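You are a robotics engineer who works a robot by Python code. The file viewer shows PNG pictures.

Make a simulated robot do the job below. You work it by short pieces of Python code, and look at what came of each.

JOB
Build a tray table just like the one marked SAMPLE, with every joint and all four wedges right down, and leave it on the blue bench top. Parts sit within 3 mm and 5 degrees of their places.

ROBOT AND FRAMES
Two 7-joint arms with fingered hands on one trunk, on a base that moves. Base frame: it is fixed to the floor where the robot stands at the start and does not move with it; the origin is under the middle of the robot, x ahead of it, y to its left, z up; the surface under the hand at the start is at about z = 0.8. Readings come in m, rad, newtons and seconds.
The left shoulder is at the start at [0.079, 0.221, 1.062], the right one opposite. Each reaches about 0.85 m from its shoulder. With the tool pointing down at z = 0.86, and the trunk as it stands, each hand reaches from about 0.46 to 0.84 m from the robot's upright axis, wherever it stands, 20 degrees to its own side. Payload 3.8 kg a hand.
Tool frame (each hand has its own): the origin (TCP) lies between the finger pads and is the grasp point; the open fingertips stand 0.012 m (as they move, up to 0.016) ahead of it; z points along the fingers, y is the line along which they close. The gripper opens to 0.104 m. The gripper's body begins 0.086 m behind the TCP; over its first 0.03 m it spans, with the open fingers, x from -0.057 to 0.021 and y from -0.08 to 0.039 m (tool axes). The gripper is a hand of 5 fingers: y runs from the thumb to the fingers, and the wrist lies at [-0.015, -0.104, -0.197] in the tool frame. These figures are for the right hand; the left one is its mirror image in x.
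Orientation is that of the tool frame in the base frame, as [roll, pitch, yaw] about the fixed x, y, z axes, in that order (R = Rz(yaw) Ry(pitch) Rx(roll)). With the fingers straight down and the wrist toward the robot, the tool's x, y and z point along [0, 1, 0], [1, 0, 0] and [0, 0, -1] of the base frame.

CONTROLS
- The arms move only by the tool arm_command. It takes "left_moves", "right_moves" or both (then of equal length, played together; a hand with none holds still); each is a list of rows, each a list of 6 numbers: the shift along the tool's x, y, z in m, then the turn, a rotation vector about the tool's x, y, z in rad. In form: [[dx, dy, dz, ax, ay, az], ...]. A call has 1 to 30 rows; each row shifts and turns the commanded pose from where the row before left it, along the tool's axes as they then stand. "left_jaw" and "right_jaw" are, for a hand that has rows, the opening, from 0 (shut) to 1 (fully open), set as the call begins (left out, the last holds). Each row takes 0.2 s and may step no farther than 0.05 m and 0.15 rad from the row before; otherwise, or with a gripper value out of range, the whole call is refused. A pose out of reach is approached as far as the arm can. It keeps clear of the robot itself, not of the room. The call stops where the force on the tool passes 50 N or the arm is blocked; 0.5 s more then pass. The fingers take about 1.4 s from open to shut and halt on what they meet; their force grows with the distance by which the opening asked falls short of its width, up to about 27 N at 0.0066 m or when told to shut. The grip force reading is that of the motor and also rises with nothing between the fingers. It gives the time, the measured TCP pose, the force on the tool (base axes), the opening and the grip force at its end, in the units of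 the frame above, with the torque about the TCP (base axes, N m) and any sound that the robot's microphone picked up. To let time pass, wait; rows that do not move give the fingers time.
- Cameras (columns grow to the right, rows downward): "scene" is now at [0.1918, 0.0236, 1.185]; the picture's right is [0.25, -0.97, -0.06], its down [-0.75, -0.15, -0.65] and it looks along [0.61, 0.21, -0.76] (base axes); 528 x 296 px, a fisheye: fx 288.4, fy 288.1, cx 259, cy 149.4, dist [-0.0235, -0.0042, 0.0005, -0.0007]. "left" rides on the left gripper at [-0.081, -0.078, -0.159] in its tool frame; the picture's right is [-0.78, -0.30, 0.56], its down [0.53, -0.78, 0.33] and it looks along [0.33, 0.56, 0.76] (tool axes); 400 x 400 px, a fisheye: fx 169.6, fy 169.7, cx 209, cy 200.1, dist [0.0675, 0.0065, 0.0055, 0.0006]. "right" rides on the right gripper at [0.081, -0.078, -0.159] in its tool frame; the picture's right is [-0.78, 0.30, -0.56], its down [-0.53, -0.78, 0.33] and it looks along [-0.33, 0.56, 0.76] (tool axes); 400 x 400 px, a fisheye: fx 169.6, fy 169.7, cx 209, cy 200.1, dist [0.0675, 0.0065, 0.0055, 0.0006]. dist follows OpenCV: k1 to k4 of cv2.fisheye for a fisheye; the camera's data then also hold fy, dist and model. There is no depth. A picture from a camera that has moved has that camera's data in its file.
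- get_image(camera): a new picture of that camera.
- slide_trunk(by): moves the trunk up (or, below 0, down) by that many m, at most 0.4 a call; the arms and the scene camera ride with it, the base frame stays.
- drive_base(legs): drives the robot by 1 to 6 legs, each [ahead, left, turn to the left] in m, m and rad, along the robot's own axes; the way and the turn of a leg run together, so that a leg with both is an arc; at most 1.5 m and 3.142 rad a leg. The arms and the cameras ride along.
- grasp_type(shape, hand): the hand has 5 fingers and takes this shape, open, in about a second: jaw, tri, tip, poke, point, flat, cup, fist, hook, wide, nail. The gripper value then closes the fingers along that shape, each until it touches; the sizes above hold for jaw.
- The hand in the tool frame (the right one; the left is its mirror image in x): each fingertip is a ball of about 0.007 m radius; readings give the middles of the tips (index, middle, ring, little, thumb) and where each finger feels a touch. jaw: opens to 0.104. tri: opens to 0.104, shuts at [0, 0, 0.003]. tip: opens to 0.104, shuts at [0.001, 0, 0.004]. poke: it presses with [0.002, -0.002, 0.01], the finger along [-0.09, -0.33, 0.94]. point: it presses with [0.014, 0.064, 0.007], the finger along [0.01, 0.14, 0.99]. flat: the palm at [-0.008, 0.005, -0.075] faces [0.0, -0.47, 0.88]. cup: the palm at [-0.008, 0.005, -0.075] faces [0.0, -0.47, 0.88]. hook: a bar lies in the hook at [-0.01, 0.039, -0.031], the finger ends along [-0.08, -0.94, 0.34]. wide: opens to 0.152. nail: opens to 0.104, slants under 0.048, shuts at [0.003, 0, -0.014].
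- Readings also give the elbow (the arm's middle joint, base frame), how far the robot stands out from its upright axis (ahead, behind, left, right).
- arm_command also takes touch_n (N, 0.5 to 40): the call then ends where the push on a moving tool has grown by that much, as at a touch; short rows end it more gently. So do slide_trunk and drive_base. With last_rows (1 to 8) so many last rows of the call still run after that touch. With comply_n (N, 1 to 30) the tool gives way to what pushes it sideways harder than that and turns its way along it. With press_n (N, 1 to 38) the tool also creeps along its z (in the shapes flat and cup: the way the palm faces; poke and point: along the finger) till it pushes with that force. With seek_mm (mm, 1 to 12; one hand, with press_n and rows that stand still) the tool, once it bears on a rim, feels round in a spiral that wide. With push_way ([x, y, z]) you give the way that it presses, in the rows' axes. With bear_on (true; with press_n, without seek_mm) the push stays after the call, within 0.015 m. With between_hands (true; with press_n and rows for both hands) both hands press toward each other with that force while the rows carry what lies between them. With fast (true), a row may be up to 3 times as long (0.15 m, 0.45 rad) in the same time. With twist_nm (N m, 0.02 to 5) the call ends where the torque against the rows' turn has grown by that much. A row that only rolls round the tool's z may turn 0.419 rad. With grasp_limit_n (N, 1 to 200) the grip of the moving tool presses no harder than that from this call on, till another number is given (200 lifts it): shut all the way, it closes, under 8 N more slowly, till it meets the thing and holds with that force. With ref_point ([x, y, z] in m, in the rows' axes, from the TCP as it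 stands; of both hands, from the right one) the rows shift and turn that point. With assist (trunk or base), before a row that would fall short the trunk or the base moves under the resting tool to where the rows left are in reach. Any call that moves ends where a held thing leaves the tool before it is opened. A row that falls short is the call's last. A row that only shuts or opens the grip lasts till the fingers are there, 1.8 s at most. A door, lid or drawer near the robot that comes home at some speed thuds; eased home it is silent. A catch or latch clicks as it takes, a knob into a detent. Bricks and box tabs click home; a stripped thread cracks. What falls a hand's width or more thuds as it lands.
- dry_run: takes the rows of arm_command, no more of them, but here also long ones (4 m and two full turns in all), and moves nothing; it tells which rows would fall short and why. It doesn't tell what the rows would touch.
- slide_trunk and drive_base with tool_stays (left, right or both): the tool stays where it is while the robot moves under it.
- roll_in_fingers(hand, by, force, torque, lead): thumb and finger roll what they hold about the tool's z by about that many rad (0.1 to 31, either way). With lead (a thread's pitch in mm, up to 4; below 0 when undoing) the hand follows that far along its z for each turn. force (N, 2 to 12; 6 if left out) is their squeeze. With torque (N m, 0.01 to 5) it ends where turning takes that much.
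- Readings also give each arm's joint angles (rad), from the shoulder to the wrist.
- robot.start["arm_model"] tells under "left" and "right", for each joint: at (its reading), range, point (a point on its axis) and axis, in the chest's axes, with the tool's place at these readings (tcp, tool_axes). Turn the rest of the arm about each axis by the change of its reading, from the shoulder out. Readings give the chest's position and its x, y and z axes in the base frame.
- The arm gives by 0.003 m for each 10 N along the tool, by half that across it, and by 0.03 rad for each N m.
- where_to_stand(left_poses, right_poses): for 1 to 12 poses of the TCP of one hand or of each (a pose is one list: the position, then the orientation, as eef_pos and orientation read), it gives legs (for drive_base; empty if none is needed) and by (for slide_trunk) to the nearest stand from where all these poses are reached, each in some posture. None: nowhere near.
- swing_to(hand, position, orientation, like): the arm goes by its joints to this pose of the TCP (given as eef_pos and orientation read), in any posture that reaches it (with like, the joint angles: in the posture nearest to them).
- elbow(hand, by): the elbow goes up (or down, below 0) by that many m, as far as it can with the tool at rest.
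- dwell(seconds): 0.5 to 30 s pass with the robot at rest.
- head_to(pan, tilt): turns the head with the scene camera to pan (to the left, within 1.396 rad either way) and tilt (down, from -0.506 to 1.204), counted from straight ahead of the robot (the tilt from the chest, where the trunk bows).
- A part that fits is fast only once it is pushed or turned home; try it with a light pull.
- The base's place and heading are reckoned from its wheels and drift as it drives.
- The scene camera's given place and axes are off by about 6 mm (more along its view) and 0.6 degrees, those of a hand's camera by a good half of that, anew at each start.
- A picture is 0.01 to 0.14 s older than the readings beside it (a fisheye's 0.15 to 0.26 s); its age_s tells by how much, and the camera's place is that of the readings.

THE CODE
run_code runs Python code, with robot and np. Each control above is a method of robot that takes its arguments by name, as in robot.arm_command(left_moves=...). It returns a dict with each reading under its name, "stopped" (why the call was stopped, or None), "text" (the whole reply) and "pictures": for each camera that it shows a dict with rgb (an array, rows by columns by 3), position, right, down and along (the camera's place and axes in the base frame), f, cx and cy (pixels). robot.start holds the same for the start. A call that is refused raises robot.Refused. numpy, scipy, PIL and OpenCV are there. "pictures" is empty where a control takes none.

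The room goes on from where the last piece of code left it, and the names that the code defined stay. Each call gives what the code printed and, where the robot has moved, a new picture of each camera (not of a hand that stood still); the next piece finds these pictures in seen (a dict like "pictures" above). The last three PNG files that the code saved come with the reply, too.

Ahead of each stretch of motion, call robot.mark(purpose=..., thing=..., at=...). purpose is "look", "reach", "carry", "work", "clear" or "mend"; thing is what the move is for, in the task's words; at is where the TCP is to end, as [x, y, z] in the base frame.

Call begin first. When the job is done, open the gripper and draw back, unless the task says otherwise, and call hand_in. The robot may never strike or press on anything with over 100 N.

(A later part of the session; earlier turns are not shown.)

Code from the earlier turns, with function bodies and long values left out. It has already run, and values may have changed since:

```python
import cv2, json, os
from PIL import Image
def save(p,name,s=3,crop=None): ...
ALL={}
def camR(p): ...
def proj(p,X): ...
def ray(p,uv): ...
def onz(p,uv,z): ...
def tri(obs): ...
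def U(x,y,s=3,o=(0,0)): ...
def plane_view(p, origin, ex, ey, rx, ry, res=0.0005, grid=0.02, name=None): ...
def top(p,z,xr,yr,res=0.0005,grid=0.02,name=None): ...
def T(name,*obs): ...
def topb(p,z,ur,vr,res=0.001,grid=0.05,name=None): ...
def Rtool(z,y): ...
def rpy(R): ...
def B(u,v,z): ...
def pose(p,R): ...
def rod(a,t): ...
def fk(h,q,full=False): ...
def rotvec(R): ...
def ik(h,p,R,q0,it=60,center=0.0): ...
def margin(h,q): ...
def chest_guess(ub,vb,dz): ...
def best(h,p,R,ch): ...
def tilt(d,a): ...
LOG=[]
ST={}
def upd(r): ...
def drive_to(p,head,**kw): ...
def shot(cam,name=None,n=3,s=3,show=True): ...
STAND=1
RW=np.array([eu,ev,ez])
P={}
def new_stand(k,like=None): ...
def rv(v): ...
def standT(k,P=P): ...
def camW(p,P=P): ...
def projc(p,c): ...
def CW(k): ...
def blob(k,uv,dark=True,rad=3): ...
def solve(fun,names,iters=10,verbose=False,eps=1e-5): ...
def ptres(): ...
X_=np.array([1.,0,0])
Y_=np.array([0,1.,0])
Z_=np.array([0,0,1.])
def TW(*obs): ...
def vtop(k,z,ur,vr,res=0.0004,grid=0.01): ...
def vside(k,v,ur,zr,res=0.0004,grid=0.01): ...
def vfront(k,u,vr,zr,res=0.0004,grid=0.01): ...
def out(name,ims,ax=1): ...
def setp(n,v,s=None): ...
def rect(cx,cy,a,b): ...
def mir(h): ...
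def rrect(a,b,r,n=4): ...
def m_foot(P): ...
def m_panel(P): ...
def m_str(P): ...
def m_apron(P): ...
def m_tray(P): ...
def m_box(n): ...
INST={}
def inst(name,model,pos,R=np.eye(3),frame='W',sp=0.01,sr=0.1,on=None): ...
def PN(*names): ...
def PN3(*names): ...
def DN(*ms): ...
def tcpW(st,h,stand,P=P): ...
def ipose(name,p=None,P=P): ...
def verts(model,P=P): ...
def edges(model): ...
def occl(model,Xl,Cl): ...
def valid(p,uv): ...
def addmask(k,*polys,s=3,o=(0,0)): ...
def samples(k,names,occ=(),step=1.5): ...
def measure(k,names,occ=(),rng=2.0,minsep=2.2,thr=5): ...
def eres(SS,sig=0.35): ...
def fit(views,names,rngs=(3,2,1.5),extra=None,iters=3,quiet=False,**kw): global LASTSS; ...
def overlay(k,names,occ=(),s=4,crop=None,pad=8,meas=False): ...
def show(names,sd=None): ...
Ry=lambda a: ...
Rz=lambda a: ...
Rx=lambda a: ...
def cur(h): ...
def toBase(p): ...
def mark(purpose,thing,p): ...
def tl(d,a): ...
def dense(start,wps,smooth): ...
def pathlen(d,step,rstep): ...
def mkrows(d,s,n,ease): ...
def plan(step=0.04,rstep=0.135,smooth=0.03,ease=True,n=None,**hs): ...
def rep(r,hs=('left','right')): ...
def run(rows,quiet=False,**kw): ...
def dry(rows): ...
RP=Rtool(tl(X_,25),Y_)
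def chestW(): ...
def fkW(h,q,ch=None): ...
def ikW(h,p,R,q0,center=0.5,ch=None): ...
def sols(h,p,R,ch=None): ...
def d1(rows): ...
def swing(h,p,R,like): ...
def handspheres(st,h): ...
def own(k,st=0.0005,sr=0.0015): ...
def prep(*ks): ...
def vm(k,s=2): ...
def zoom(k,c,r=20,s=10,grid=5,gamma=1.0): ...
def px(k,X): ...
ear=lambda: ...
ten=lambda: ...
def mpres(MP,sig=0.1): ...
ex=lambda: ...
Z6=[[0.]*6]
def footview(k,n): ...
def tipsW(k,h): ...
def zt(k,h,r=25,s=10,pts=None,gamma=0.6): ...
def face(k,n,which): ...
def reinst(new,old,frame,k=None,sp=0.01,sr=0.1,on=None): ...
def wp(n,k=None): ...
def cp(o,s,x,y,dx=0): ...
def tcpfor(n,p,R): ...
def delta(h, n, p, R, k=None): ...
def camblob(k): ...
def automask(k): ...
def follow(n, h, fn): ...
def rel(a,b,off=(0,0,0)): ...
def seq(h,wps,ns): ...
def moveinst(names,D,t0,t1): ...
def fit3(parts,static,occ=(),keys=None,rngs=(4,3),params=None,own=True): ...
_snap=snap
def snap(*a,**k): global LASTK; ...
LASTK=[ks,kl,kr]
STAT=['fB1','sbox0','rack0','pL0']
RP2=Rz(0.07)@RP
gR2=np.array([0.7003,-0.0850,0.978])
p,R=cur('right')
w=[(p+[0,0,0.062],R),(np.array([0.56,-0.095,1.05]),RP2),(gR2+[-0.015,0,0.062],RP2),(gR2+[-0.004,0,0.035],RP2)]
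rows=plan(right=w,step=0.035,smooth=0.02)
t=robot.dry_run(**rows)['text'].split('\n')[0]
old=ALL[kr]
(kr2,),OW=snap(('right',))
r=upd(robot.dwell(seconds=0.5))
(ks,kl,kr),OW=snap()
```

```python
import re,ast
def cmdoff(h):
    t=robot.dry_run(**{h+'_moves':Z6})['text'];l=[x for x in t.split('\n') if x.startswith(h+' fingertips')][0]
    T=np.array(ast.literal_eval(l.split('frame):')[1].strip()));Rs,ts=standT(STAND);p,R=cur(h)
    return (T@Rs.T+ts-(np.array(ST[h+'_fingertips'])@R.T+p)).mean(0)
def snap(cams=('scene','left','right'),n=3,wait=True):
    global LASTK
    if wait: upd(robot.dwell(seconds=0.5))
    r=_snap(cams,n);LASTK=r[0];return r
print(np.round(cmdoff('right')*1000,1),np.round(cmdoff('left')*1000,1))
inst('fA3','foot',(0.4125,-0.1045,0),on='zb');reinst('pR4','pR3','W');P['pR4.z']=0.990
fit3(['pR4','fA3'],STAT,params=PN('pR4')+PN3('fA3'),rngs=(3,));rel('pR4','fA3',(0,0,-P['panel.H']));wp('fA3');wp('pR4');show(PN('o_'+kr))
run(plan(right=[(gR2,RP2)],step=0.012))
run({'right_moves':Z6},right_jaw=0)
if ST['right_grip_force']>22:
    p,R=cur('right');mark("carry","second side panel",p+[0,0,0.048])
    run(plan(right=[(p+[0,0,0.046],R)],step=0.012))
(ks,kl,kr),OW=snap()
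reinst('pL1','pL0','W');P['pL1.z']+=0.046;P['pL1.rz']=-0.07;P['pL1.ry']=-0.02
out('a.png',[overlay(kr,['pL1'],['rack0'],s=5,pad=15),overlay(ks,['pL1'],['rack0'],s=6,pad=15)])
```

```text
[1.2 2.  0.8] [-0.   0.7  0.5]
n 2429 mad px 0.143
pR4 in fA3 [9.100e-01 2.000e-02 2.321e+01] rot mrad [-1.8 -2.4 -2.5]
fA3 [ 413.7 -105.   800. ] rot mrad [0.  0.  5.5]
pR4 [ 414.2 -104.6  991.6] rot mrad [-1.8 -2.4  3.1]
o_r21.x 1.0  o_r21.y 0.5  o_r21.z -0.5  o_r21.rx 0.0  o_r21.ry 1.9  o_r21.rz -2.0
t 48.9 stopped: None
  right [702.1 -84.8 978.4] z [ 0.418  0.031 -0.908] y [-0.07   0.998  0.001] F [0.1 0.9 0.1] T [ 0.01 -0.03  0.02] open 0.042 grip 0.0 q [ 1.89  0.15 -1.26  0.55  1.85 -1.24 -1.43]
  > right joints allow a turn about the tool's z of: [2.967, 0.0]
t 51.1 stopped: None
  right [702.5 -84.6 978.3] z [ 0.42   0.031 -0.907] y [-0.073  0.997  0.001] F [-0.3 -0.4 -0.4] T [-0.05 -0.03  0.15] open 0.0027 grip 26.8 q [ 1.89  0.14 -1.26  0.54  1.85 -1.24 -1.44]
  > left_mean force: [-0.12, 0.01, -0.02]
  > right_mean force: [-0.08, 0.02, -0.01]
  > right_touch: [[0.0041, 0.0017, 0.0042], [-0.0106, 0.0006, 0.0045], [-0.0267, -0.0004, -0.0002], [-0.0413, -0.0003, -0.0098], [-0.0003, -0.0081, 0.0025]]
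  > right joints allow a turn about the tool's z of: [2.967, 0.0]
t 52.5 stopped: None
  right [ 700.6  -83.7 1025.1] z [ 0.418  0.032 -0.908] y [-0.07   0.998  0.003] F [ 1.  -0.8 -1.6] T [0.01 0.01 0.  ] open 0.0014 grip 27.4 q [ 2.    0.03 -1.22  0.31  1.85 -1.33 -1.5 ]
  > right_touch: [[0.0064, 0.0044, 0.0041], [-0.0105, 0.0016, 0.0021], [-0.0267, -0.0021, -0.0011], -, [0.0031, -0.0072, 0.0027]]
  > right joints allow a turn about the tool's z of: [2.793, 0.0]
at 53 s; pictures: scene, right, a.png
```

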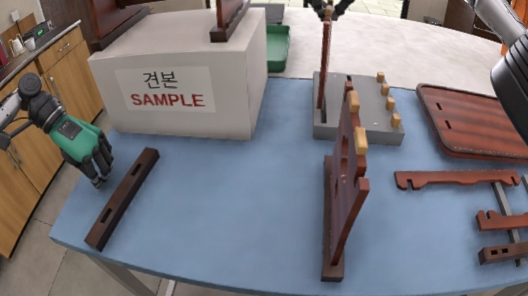

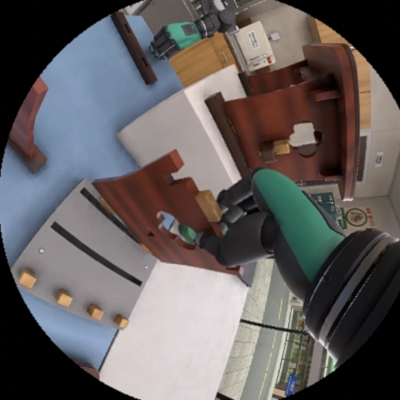

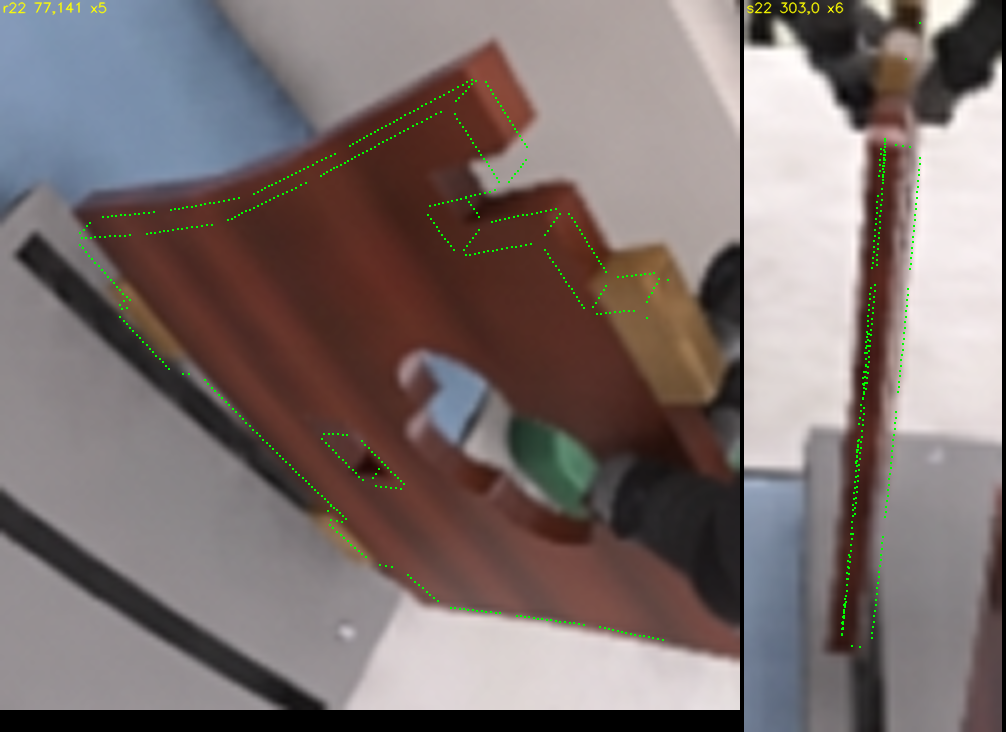

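```python
M=[('pL1',ear,{kr:cp((77,141),5,503,85),ks:cp((303,0),6,885,135,744)}),
   ('pL1',lambda:np.array([-P['panel.w0'],-0.005,-P['panel.H']]),{kr:cp((77,141),5,76,213)}),
   ('pL1',lambda:np.array([P['panel.w0'],-0.005,-P['panel.H']]),{kr:cp((77,141),5,425,603)}),
   ('pL1',lambda:np.array([-P['panel.w0'],0,-P['panel.H']]),{ks:cp((303,0),6,842,652,744)})]
solve(lambda:mpres(M,0.7),PN('pL1'));wp('pL1');print(np.round(mpres(M,1),1))
STAT=['fB1','sbox0','rack0','fA3','pR4']
fit3(['pL1'],STAT,rngs=(3,));wp('pL1')
reinst('pLh','pL1','right',kr)
RB,tB=ipose('fB1');seat=tB+[0,0,0.0216+P['panel.H']]
w=[tcpfor('pLh',(0.63,-0.03,1.045),Rz(-0.12)),tcpfor('pLh',(0.44,-0.01,1.045),Rz(-0.12)),tcpfor('pLh',(0.41,0.17,1.04),RB),tcpfor('pLh',seat+[0,0,0.030],RB)]
rows=plan(right=w,step=0.032,smooth=0.035)
t=robot.dry_run(**rows)['text'].split('\n')[0];print(t)
if 'short' not in t:
    mark("carry","second side panel",w[-1][0]);run(rows)
    (ks,kl,kr),OW=snap();reinst('pL2','pLh','W',kr)
    out('a.png',[overlay(kr,['pL2','fB1'],s=4),overlay(ks,['pL2','fB1'],s=4),overlay(kl,['pL2','fB1'],s=3)])
```

```text
pL1 [ 697.4  -84.2 1039.7] rot mrad [ -11.9   -5.6 -108.7]
[-0.2  0.5 -0.7 -0.1 -1.  -0.4  0.6  0.2 -0.3  0.1]
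n 2301 mad px 0.137
pL1 [ 698.9  -85.4 1037.2] rot mrad [ -10.4    4.1 -119.1]
every row is in reach
t 57.2 stopped: None
  right [ 400.   260.5 1005.7] z [ 0.427  0.036 -0.903] y [-0.068  0.998  0.008] F [-0.2  0.8 -2.2] T [-0.01  0.01 -0.02] open 0.0016 grip 26.6 q [ 2.15 -0.24 -1.53  1.29  1.55 -0.93 -0.13]
  > right_touch: [[0.0053, 0.0042, 0.0045], [-0.0094, 0.0011, 0.0035], [-0.0267, -0.0003, -0.0009], [-0.0394, -0.0017, -0.0106], [-0.0013, -0.0072, 0.003]]
  > right joints allow a turn about the tool's z of: [1.047, -0.524]
at 58 s; pictures: scene, right
```

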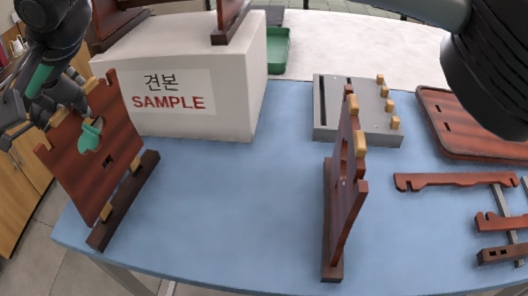

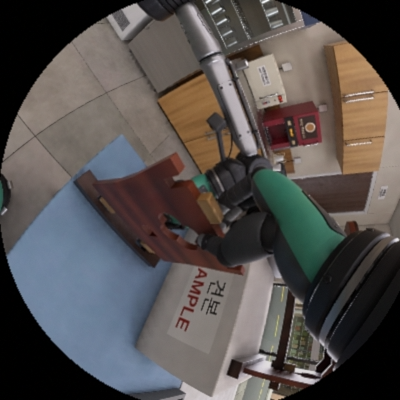

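```python
print(LASTK,'pL2' in INST)
out('c.png',[overlay(kr,['pL2','fB1'],s=4),overlay(ks,['pL2','fB1'],s=4),overlay(kl,['pL2','fB1'],s=3)])
```

```text
['s23', 'l23', 'r23'] True
at 58 s; pictures: none, as the robot has not moved
```

```python
print(Image.open('c.png').size)
out('a.png',[overlay(kr,['pL2','fB1'],s=4),overlay(ks,['pL2','fB1'],s=4)]);out('b.png',[overlay(kl,['pL2','fB1'],s=2)])
```

```text
(2032, 796)
at 58 s; pictures: a.png, b.png
```

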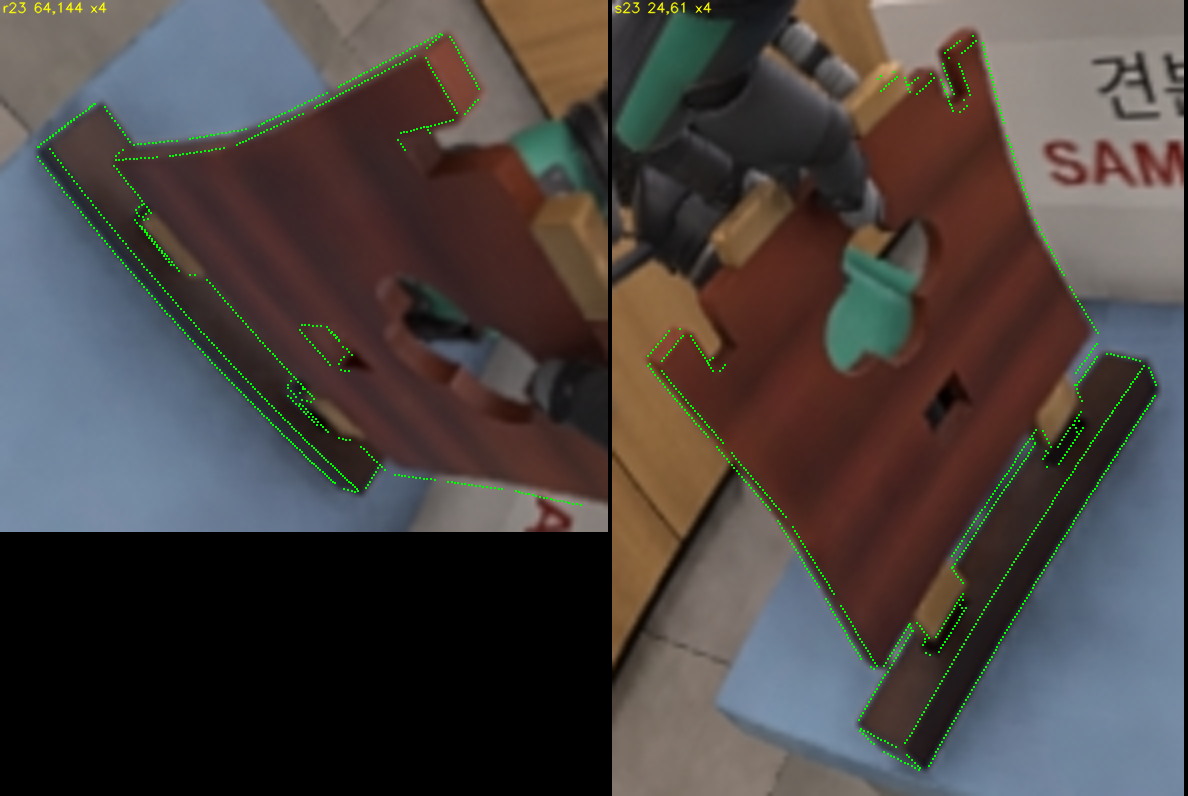

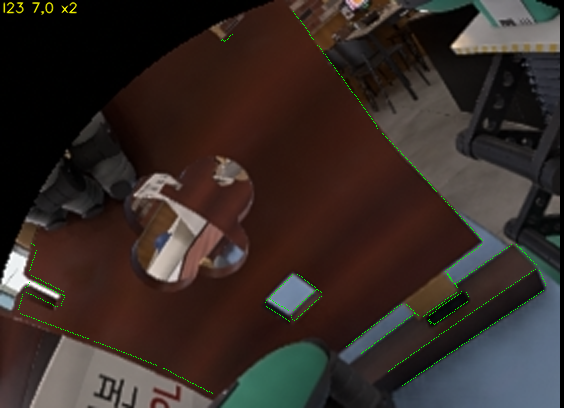

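```python
_out=out
def out(name,ims,ax=1):
    im=_out(None,ims,ax)
    if name:
        f=min(1,1600/max(im.shape[:2]));Image.fromarray(cv2.resize(im,None,fx=f,fy=f,interpolation=cv2.INTER_AREA) if f<1 else im).save(name)
    return im
STAT=['sbox0','rack0','fA3','pR4']
def fitins():
    fit3(['pL2','fB1'],STAT,params=PN('pL2')+PN3('fB1'),rngs=(3,2.5));rel('pL2','fB1',(0,0,-P['panel.H']-P['panel.bh']));wp('fB1')
fitins()
RB,tB=ipose('fB1');seat=tB+[0,0,0.0216+P['panel.H']]
tg=delta('right','pL2',seat+[0,0,P['panel.bh']+0.003],RB)
follow('pL2','right',lambda:run(plan(right=[tg],n=3)))
(ks,kl,kr),OW=snap();fitins()
out('a.png',[overlay(ks,['pL2','fB1'],s=4),overlay(kl,['pL2','fB1'],s=6,crop=(170,100,290,200))])
```

```text
n 2012 mad px 0.120
pL2 in fB1 [ 1.76 -0.06 31.78] rot mrad [ 4.2 -4.1 38.6]
fB1 [397.3 260.  800. ] rot mrad [   0.     0.  -129.1]
t 58.9 stopped: None
  right [398.  262.  999.6] z [ 0.426  0.016 -0.905] y [-0.024  1.     0.007] F [-0.8 -0.5 -1.6] T [ 0.02  0.   -0.03] open 0.0016 grip 27.5 q [ 2.16 -0.25 -1.55  1.3   1.51 -0.93 -0.06]
  > right_touch: [[0.0046, 0.004, 0.0045], [-0.0104, 0.0014, 0.0031], [-0.0272, -0.0011, -0.0012], [-0.0405, -0.002, -0.0108], [-0.0011, -0.0069, 0.003]]
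  > right joints allow a turn about the tool's z of: [1.047, -0.524]
n 1941 mad px 0.161
pL2 in fB1 [-3.63 -2.6  25.26] rot mrad [-6.8 14.4 76.4]
fB1 [396.2 260.2 800. ] rot mrad [   0.    0. -130.]
at 59 s; pictures: scene, right, a.png
```

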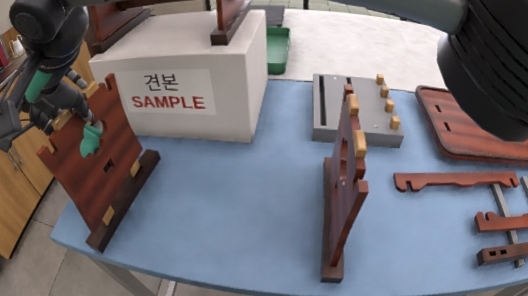

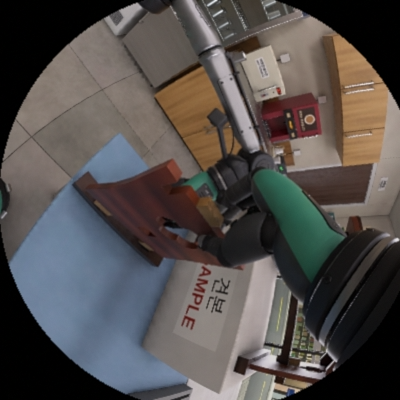

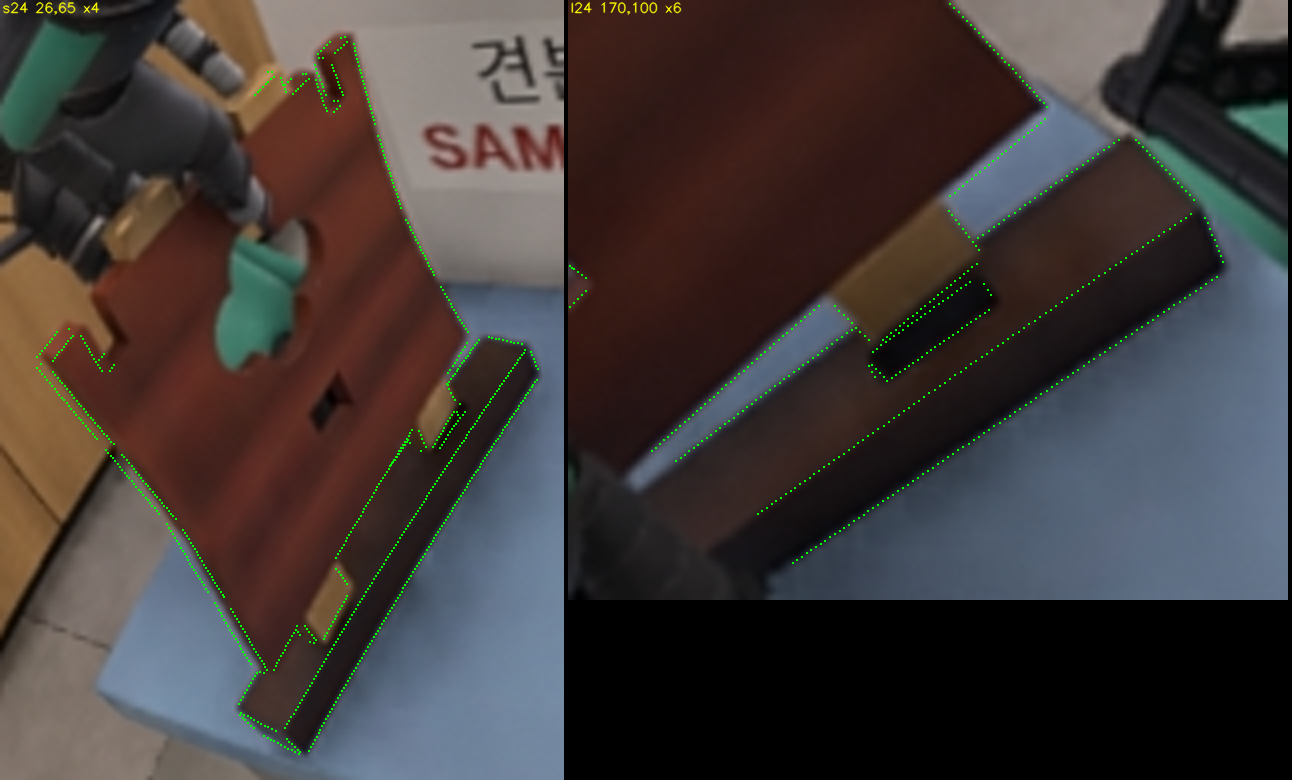

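```python
P['pL2.rz']+=0.03;P['pL2.y']-=0.001
fitins();fitins()
reinst('tmp','pL2','right',kr);print(rotvec(ipose('tmp')[0]),rotvec(cur('right')[1].T@ipose('pL2')[0]@RP))
out('a.png',[overlay(ks,['pL2','fB1'],s=4),overlay(kr,['pL2','fB1'],s=4),overlay(kl,['pL2','fB1'],s=2)])
```

```text
n 2015 mad px 0.132
pL2 in fB1 [-3.43 -3.41 24.94] rot mrad [-15.9  24.1  92.3]
fB1 [397.1 260.2 800. ] rot mrad [   0.     0.  -128.3]
n 2006 mad px 0.131
pL2 in fB1 [-3.41 -3.37 24.98] rot mrad [-15.9  24.5  92.7]
fB1 [397.1 260.2 800. ] rot mrad [   0.     0.  -128.2]
[-0.01424342  0.0254783  -0.03544942] [0.04540103 0.03010282 0.04569976]
at 59 s; pictures: a.png
```

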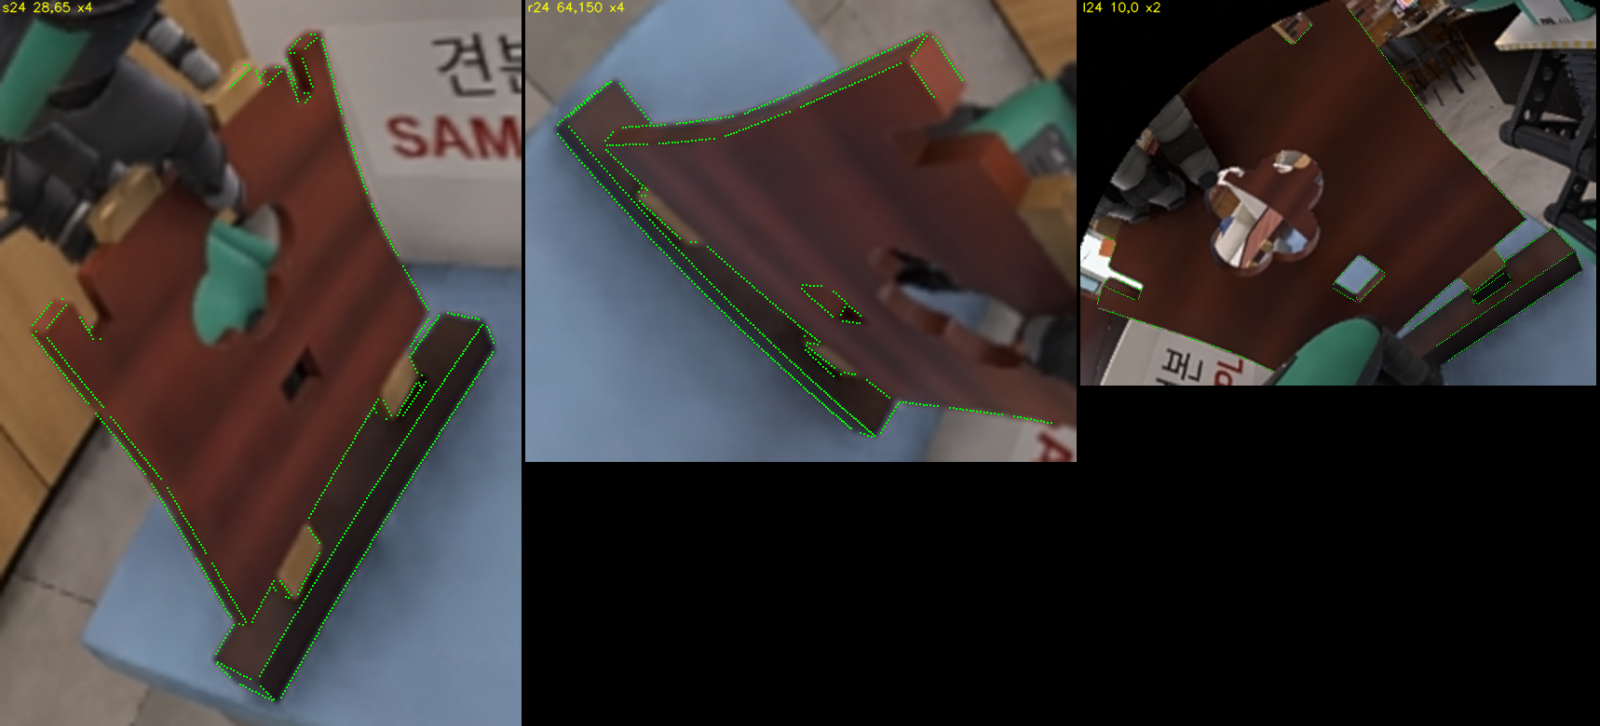

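```python
print(ST['right_fingertips'],ST.get('right_touch'))
tg=delta('right','pL2',seat+[0,0,P['panel.bh']+0.0035],RB)
follow('pL2','right',lambda:run(plan(right=[tg],n=4)))
(ks,kl,kr),OW=snap();fitins();print(ST['right_fingertips'],ST.get('right_touch'))
out('a.png',[overlay(ks,['pL2','fB1'],s=4),overlay(kl,['pL2','fB1'],s=6,crop=(170,100,290,200))])
```

```text
[[0.0068, 0.0062, 0.0038], [-0.0095, 0.0064, 0.0042], [-0.0282, 0.0045, -0.0007], [-0.0433, 0.0032, -0.0134], [-0.0018, -0.0133, 0.0024]] [[0.0068, 0.0026, 0.0042], [-0.0101, 0.001, 0.0034], [-0.0283, 0.0008, 0.0], [-0.0422, 0.0004, -0.0092], [-0.0027, -0.0081, 0.0031]]
t 60.7 stopped: None
  right [397.6 263.3 998.7] z [ 0.447 -0.016 -0.895] y [0.066 0.998 0.015] F [ 0.7  0.  -1.4] T [-0.01  0.03  0.01] open 0.0015 grip 26.7 q [ 2.2  -0.26 -1.58  1.32  1.44 -0.94  0.1 ]
  > right_touch: [[0.0066, 0.0019, 0.0042], [-0.0099, 0.0004, 0.0035], [-0.0278, -0.0005, 0.0001], [-0.0406, -0.0008, -0.0102], [-0.0026, -0.008, 0.0035]]
  > right joints allow a turn about the tool's z of: [0.873, -0.524]
n 1894 mad px 0.125
pL2 in fB1 [ 0.57  1.24 25.25] rot mrad [  5.9   2.4 -19.8]
fB1 [397.  260.1 800. ] rot mrad [   0.    0. -128.]
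[[0.0058, 0.0061, 0.0038], [-0.0095, 0.0064, 0.0042], [-0.0282, 0.0045, -0.0007], [-0.0414, 0.0023, -0.0127], [-0.0022, -0.0129, 0.0026]] [[0.0067, 0.0024, 0.004], [-0.01, 0.0011, 0.0042], [-0.0284, 0.0004, 0.0001], [-0.0398, -0.0005, -0.0102], [-0.003, -0.0085, 0.0032]]
at 61 s; pictures: scene, right, a.png
```

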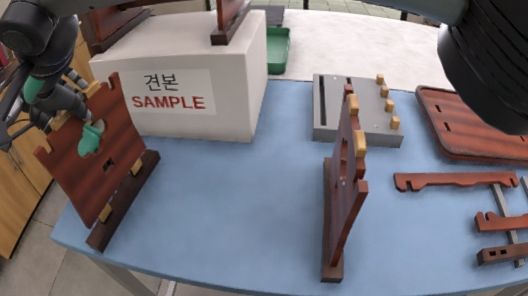

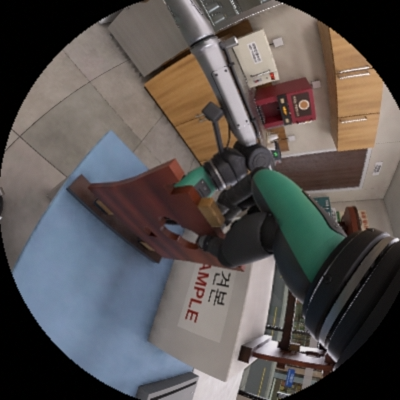

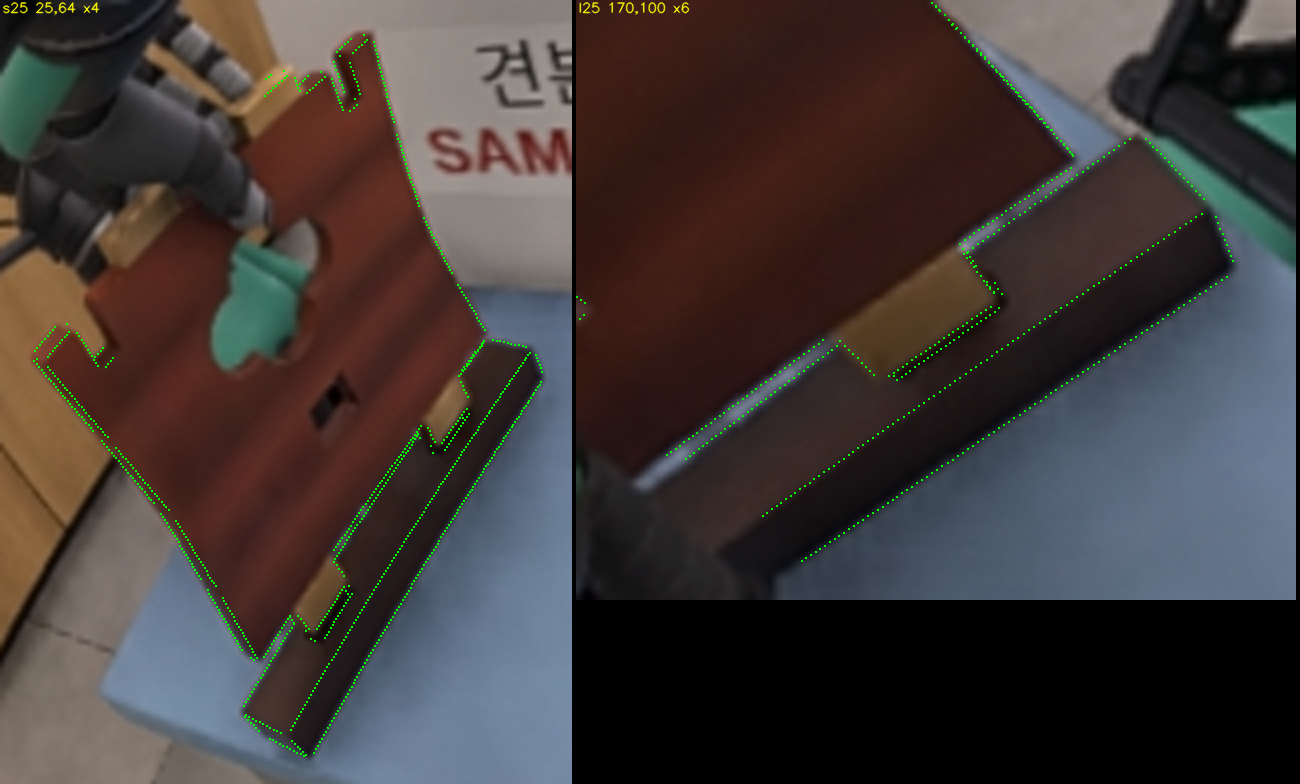

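```python
mark("work","second side panel into foot",delta('right','pL2',seat,RB)[0])
a=delta('right','pL2',seat+[0,0,P['panel.bh']+0.0025],RB);b=delta('right','pL2',seat+[0,0,-0.003],RB)
follow('pL2','right',lambda:run(seq('right',[a,a,b],[1,1,8]),touch_n=6))
(ks,kl,kr),OW=snap();fitins()
out('a.png',[overlay(ks,['pL2','fB1'],s=4),overlay(kl,['pL2','fB1'],s=6,crop=(170,100,290,200))])
```

```text
t 64.2 stopped: stopped in row 10 (right hand): the force on the tool changed by as much as was asked; the commanded pose now lies on the row's line, as far along as the tool got
  right [397.9 263.8 976. ] z [ 0.451 -0.009 -0.892] y [0.048 0.999 0.014] F [-0.1 -0.3 -0.6] T [-0.01  0.01  0.  ] open 0.0012 grip 26.9 q [ 2.17 -0.26 -1.61  1.35  1.41 -0.91  0.11]
  > right_touch: [[0.0062, 0.0022, 0.0038], [-0.01, 0.0008, 0.0044], [-0.0268, -0.0002, 0.0001], [-0.0401, -0.0014, -0.0095], [-0.0018, -0.0082, 0.0032]]
  > right joints allow a turn about the tool's z of: [0.873, -0.524]
  > stopped in row 10 (right hand): the force on the tool changed by as much as was asked; the commanded pose now lies on the row's line, as far along as the tool got
n 1886 mad px 0.128
pL2 in fB1 [-0.66  0.27  2.65] rot mrad [12.7  3.9 -6.1]
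fB1 [396.8 262.3 800. ] rot mrad [   0.     0.  -162.8]
at 65 s; pictures: scene, right, a.png
```

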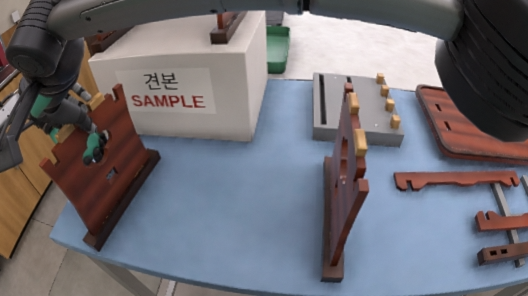

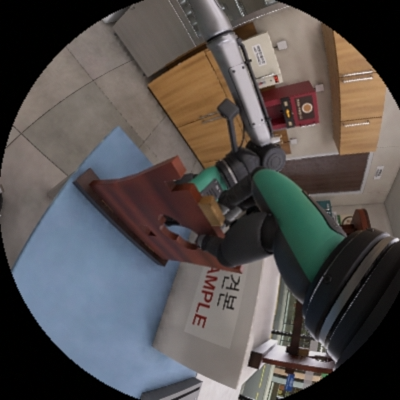

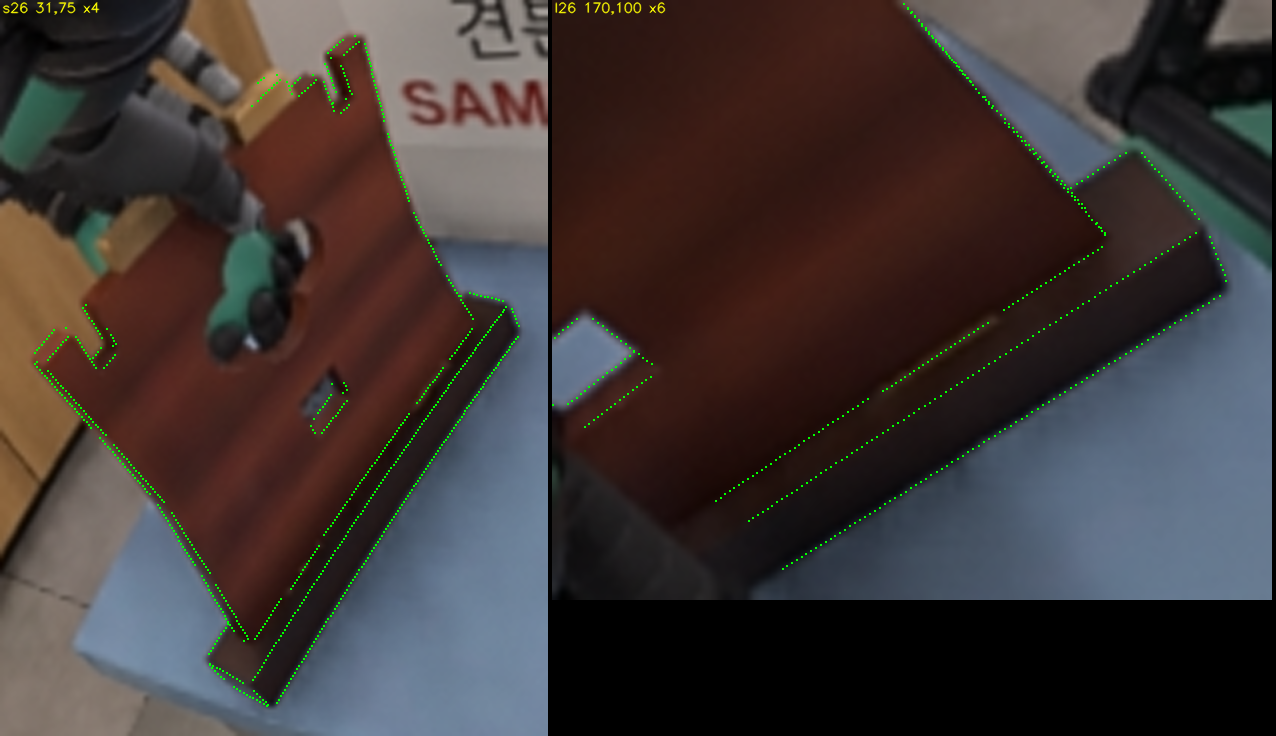

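```python
out('a.png',[vtop('r1',0.817,(0.28,0.55),(-0.40,-0.66),0.0004,0.02),vtop('r0',0.817,(0.28,0.55),(-0.40,-0.66),0.0004,0.02)])
ql=ST['left_joint angles'];qr=[1.4,1.0,-0.8,2.0,1.6,-1.3,0.5]
for t_ in (0,10):
    for p in ((0.397,0.262,1.04),(0.397,0.262,0.978),(0.414,0.163,0.978)):
        q,e=ikW('left',p,Rtool(tl(X_,t_),-Y_),ql);print('L',t_,p,np.round(q,2),round(e,4),np.round(fkW('left',q)[2][3],2))
RS=Rtool(tl(-Y_,8),X_)
for p in ((0.326,-0.541,0.828),(0.26,-0.3,0.9),(0.26,0.066,0.88),(0.414,0.066,0.872),(0.414,0.02,0.872),(0.414,0.066,1.03)):
    q,e=ikW('right',p,RS,qr);print('R',p,np.round(q,2),round(e,4),np.round(fkW('right',q)[2][3],2))
```

```text
L 0 (0.397, 0.262, 1.04) [ 1.77  1.32 -1.03  1.7   2.23 -1.76 -0.97] 0.0 [0.14 0.45 1.08]
L 0 (0.397, 0.262, 0.978) [ 1.42  1.38 -0.82  1.79  2.17 -1.65 -1.05] 0.0 [0.12 0.45 1.06]
L 0 (0.414, 0.163, 0.978) [ 1.55  1.18 -0.95  1.87  2.08 -1.54 -0.81] 0.0 [0.17 0.43 1.05]
L 10 (0.397, 0.262, 1.04) [ 1.48  1.4  -0.7   1.83  2.18 -1.65 -1.04] 0.0 [0.11 0.46 1.07]
L 10 (0.397, 0.262, 0.978) [ 1.14  1.5  -0.56  1.92  2.17 -1.49 -1.16] 0.0 [0.08 0.46 1.06]
L 10 (0.414, 0.163, 0.978) [ 1.39  1.25 -0.77  2.01  2.   -1.43 -0.86] 0.0 [0.15 0.44 1.04]
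R (0.326, -0.541, 0.828) [ 1.27  2.2  -1.38  2.27  1.34 -0.56  0.25] 0.0 [-0.08 -0.53  1.15]
R (0.26, -0.3, 0.9) [ 2.05  2.57 -1.54  2.51  1.28 -1.29  0.55] 0.3076 [-0.18 -0.46  1.01]
R (0.26, 0.066, 0.88) [ 2.36 -0.17 -1.73  2.07  1.49 -1.59  2.16] 0.0 [ 0.28 -0.19  1.21]
R (0.414, 0.066, 0.872) [ 2.11 -0.   -1.79  1.76  1.21 -1.54  1.74] 0.0 [ 0.32 -0.24  1.15]
R (0.414, 0.02, 0.872) [ 2.13  0.15 -1.81  1.91  1.19 -1.53  1.75] 0.0 [ 0.32 -0.29  1.15]
R (0.414, 0.066, 1.03) [ 2.45  0.02 -1.66  1.62  1.56 -1.6   1.52] 0.0 [ 0.28 -0.25  1.24]
at 65 s; pictures: a.png
```

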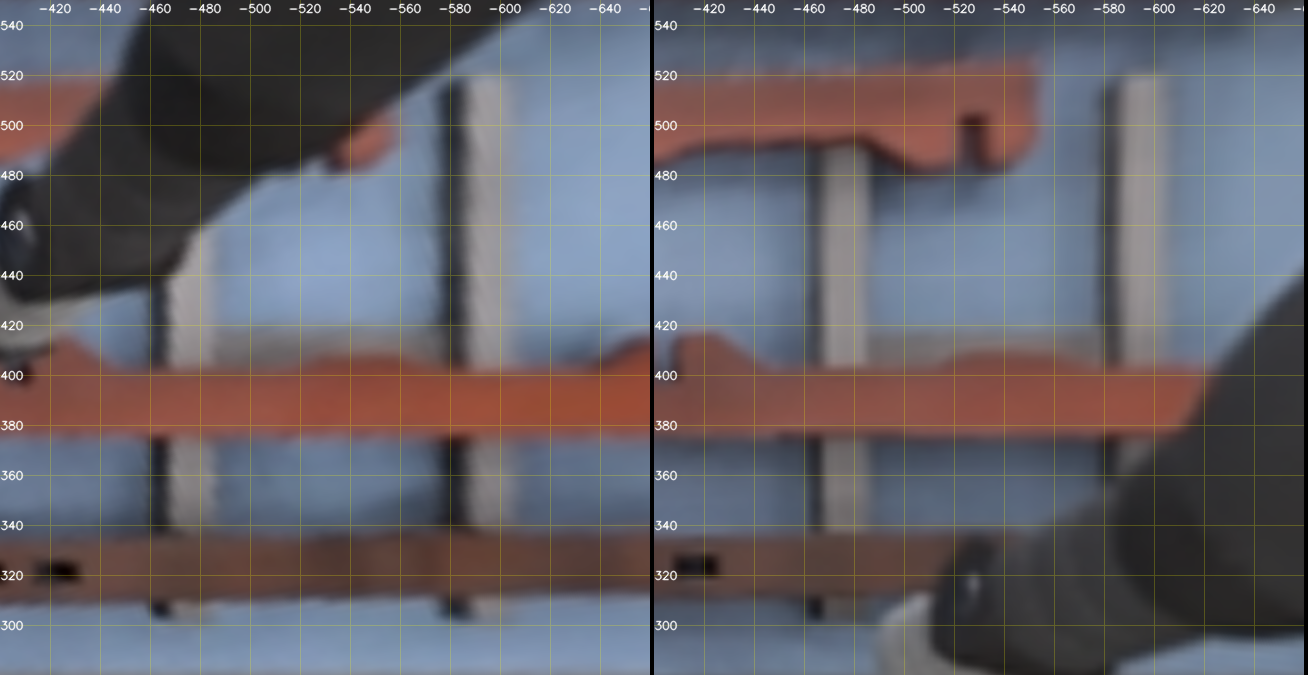

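```python
p,R=cur('right');pl,Rl=cur('left')
mark("clear","second side panel",p+[0,0,0.07])
run({'right_moves':Z6},right_jaw=0.4,quiet=True)
p,R=cur('right');print(np.round(cmdoff('right')*1000,1))
gS=np.array([0.3256,-0.545,0.829])
wr=[(p+[0,0,0.075],R),(np.array([0.44,0.05,1.065]),Rz(-0.5)@RP),(np.array([0.44,-0.25,1.05]),Rz(0.35)@Rtool(tl(X_,5),X_)),(gS+[0.02,0.02,0.14],RS),(gS+[0,0,0.075],RS)]
RL=Rz(-0.165-0.06)@Rtool(-Z_,-Y_)
wl=[(pl+[0,0.025,0.04],Rl),(np.array([0.405,0.36,1.0]),Rl),(np.array([0.40,0.33,1.05]),RL),(np.array([0.397,0.26,1.045]),RL)]
rows=plan(right=wr,left=wl,step=0.042,smooth=0.025)
t=robot.dry_run(**rows)['text'].split('\n')[0];print(len(rows['right_moves']),t)
def trace(h,rows):
    p,R=cur(h);o=[]
    for r_ in rows: p=p+R@np.array(r_[:3]);R=R@rv(r_[3:]);o.append((p,R))
    return o
for a,b in list(zip(trace('right',rows['right_moves']),trace('left',rows['left_moves'])))[::3]:print(np.round(a[0],3),np.round(b[0],3))
```

```text
[ 1.1  0.5 -0.5]
24 every row is in reach
[0.395 0.263 1.001] [0.415 0.339 0.823]
[0.412 0.183 1.056] [0.414 0.357 0.859]
[0.437 0.061 1.064] [0.412 0.36  0.9  ]
[ 0.44  -0.062  1.059] [0.409 0.36  0.94 ]
[ 0.44  -0.186  1.053] [0.406 0.36  0.981]
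[ 0.421 -0.306  1.034] [0.403 0.348 1.02 ]
[ 0.382 -0.419  1.   ] [0.4   0.32  1.047]
[ 0.343 -0.527  0.958] [0.398 0.28  1.046]
at 67 s; pictures: scene, right
```

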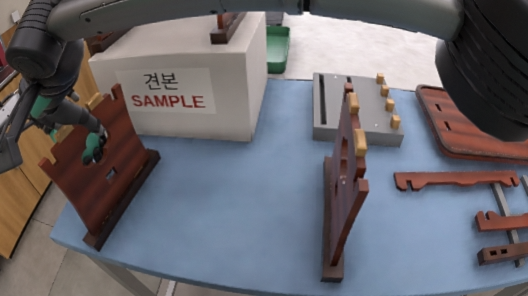

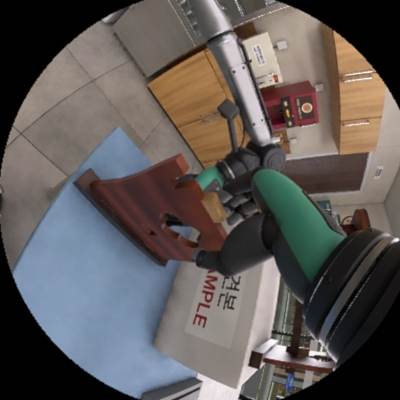

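```python
mark("reach","stretcher and left side panel",gS)
run(rows,left_jaw=0.4)
r=upd(robot.grasp_type(shape='tri',hand='right'));print(ST['right_fingertips'],ST['right_opening'])
(ks,kl,kr),OW=snap()
save(ALL[kr],'a.png',3)
out('b.png',[overlay(ks,['pL2','fB1'],s=4),overlay(kl,['pL2','fB1'],s=4)])
```

```text
t 72.0 stopped: None
  right [ 326.  -543.7  908. ] z [-0.003 -0.142 -0.99 ] y [ 1.     0.001 -0.004] F [-0.1  0.7  0.4] T [ 0.01 -0.02  0.02] open 0.0396 grip 0.0 q [ 2.24  2.19 -1.72  2.26  1.34 -1.25  0.03]
  left [ 396.9  259.7 1046. ] z [ 0.003 -0.    -1.   ] y [-0.221 -0.975 -0.001] F [0.3 0.1 0.2] T [-0.01  0.    0.03] open 0.0415 grip 0.0 q [ 1.79  1.23 -1.05  1.61  2.26 -1.88 -1.14]
  > left joints allow a turn about the tool's z of: [0.349, -2.443]
  > right joints allow a turn about the tool's z of: [1.571, -2.094]
[[0.0089, 0.0577, 0.0034], [-0.0098, 0.0578, 0.0047], [-0.025, -0.0072, -0.0528], [-0.0355, -0.0084, -0.0563], [0.0001, -0.0584, 0.0005]] 0.0946
at 75 s; pictures: scene, right, left, a.png, b.png
```

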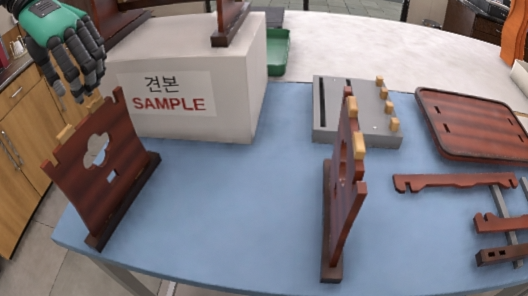

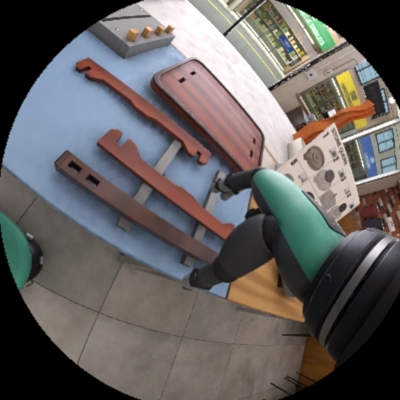

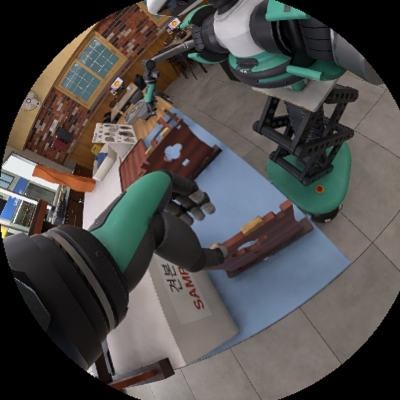

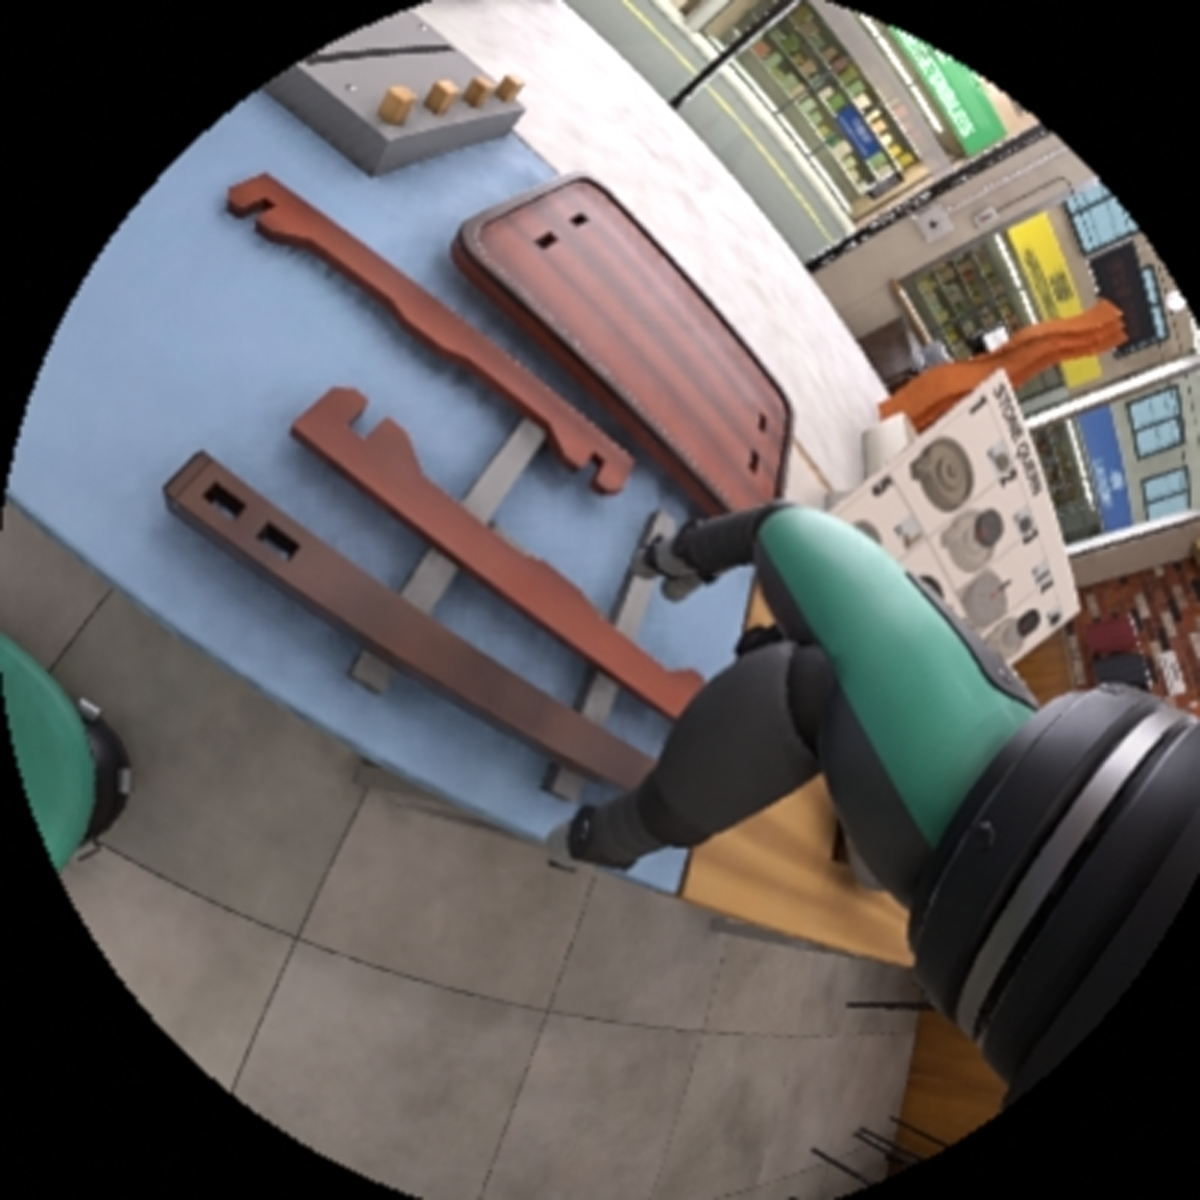

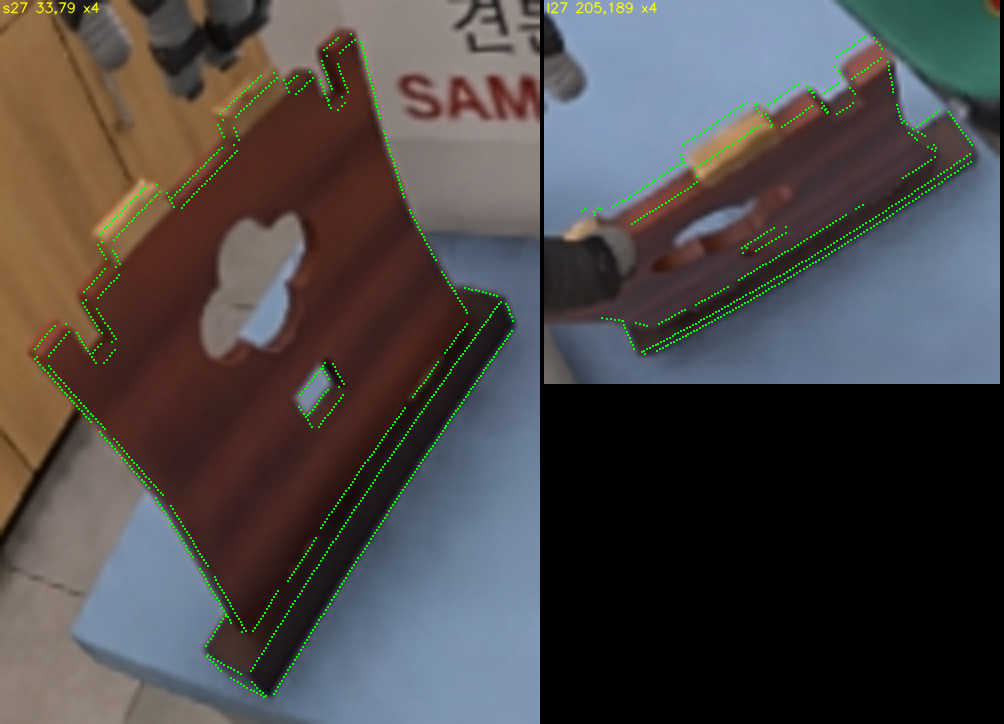

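```python
inst('fB1o','foot',(0.3971,0.2602,0),Rz(-0.128),on='zb')
X=onz(CW('l3'),np.array([[250,303],[330,237]]),0.8);print(X)
setp('bench.B',1.12,0.01);setp('bench0.y',-0.159,0.01)
for n,v,s in [('tray.W',0.26,0.002),('tray.L',0.35,0.002),('tray.r',0.03,0.002),('tray.T',0.0118,0.0002),('tray.rh',0.006,0.0005),('tray.rw',0.008,0.001),('tray.ml',0.032,0.0005),('tray.mw',0.011,0.0005)]:setp(n,v,s)
c=np.mean([[P['pt.%s.%s'%(n,a)] for a in 'uvz'] for n in('tNL','tFL','tNR','tFR')],0);print(c)
inst('tray0','tray',c-[0,0,0.0118],sr=(0.003,0.003,0.05))
for i in range(4): inst('w%d'%i,'whead',(0.617+0.0575*i,-0.2395,0.8365),sr=(0.01,0.01,0.05))
WD=['w0','w1','w2','w3']
P['pL2.rx']-=0.018;P['pL2.y']+=0.003
fit3(['pL2'],['fB1'],keys=[ks,kl],rngs=(3,2),own=False)
out('a.png',[overlay('r27',['tray0','rack0']+WD,s=5,crop=(80,0,280,180)),overlay('r21',WD,s=6)])
out('b.png',[overlay('s2',['tray0'],s=5),overlay('s27',WD,s=8)])
```

```text
[[0.41698833 0.42409853 0.8       ]
 [0.31467655 0.41152285 0.8       ]]
[ 0.67981727 -0.5212218   0.83241204]
n 543 mad px 0.176
at 75 s; pictures: a.png, b.png
```

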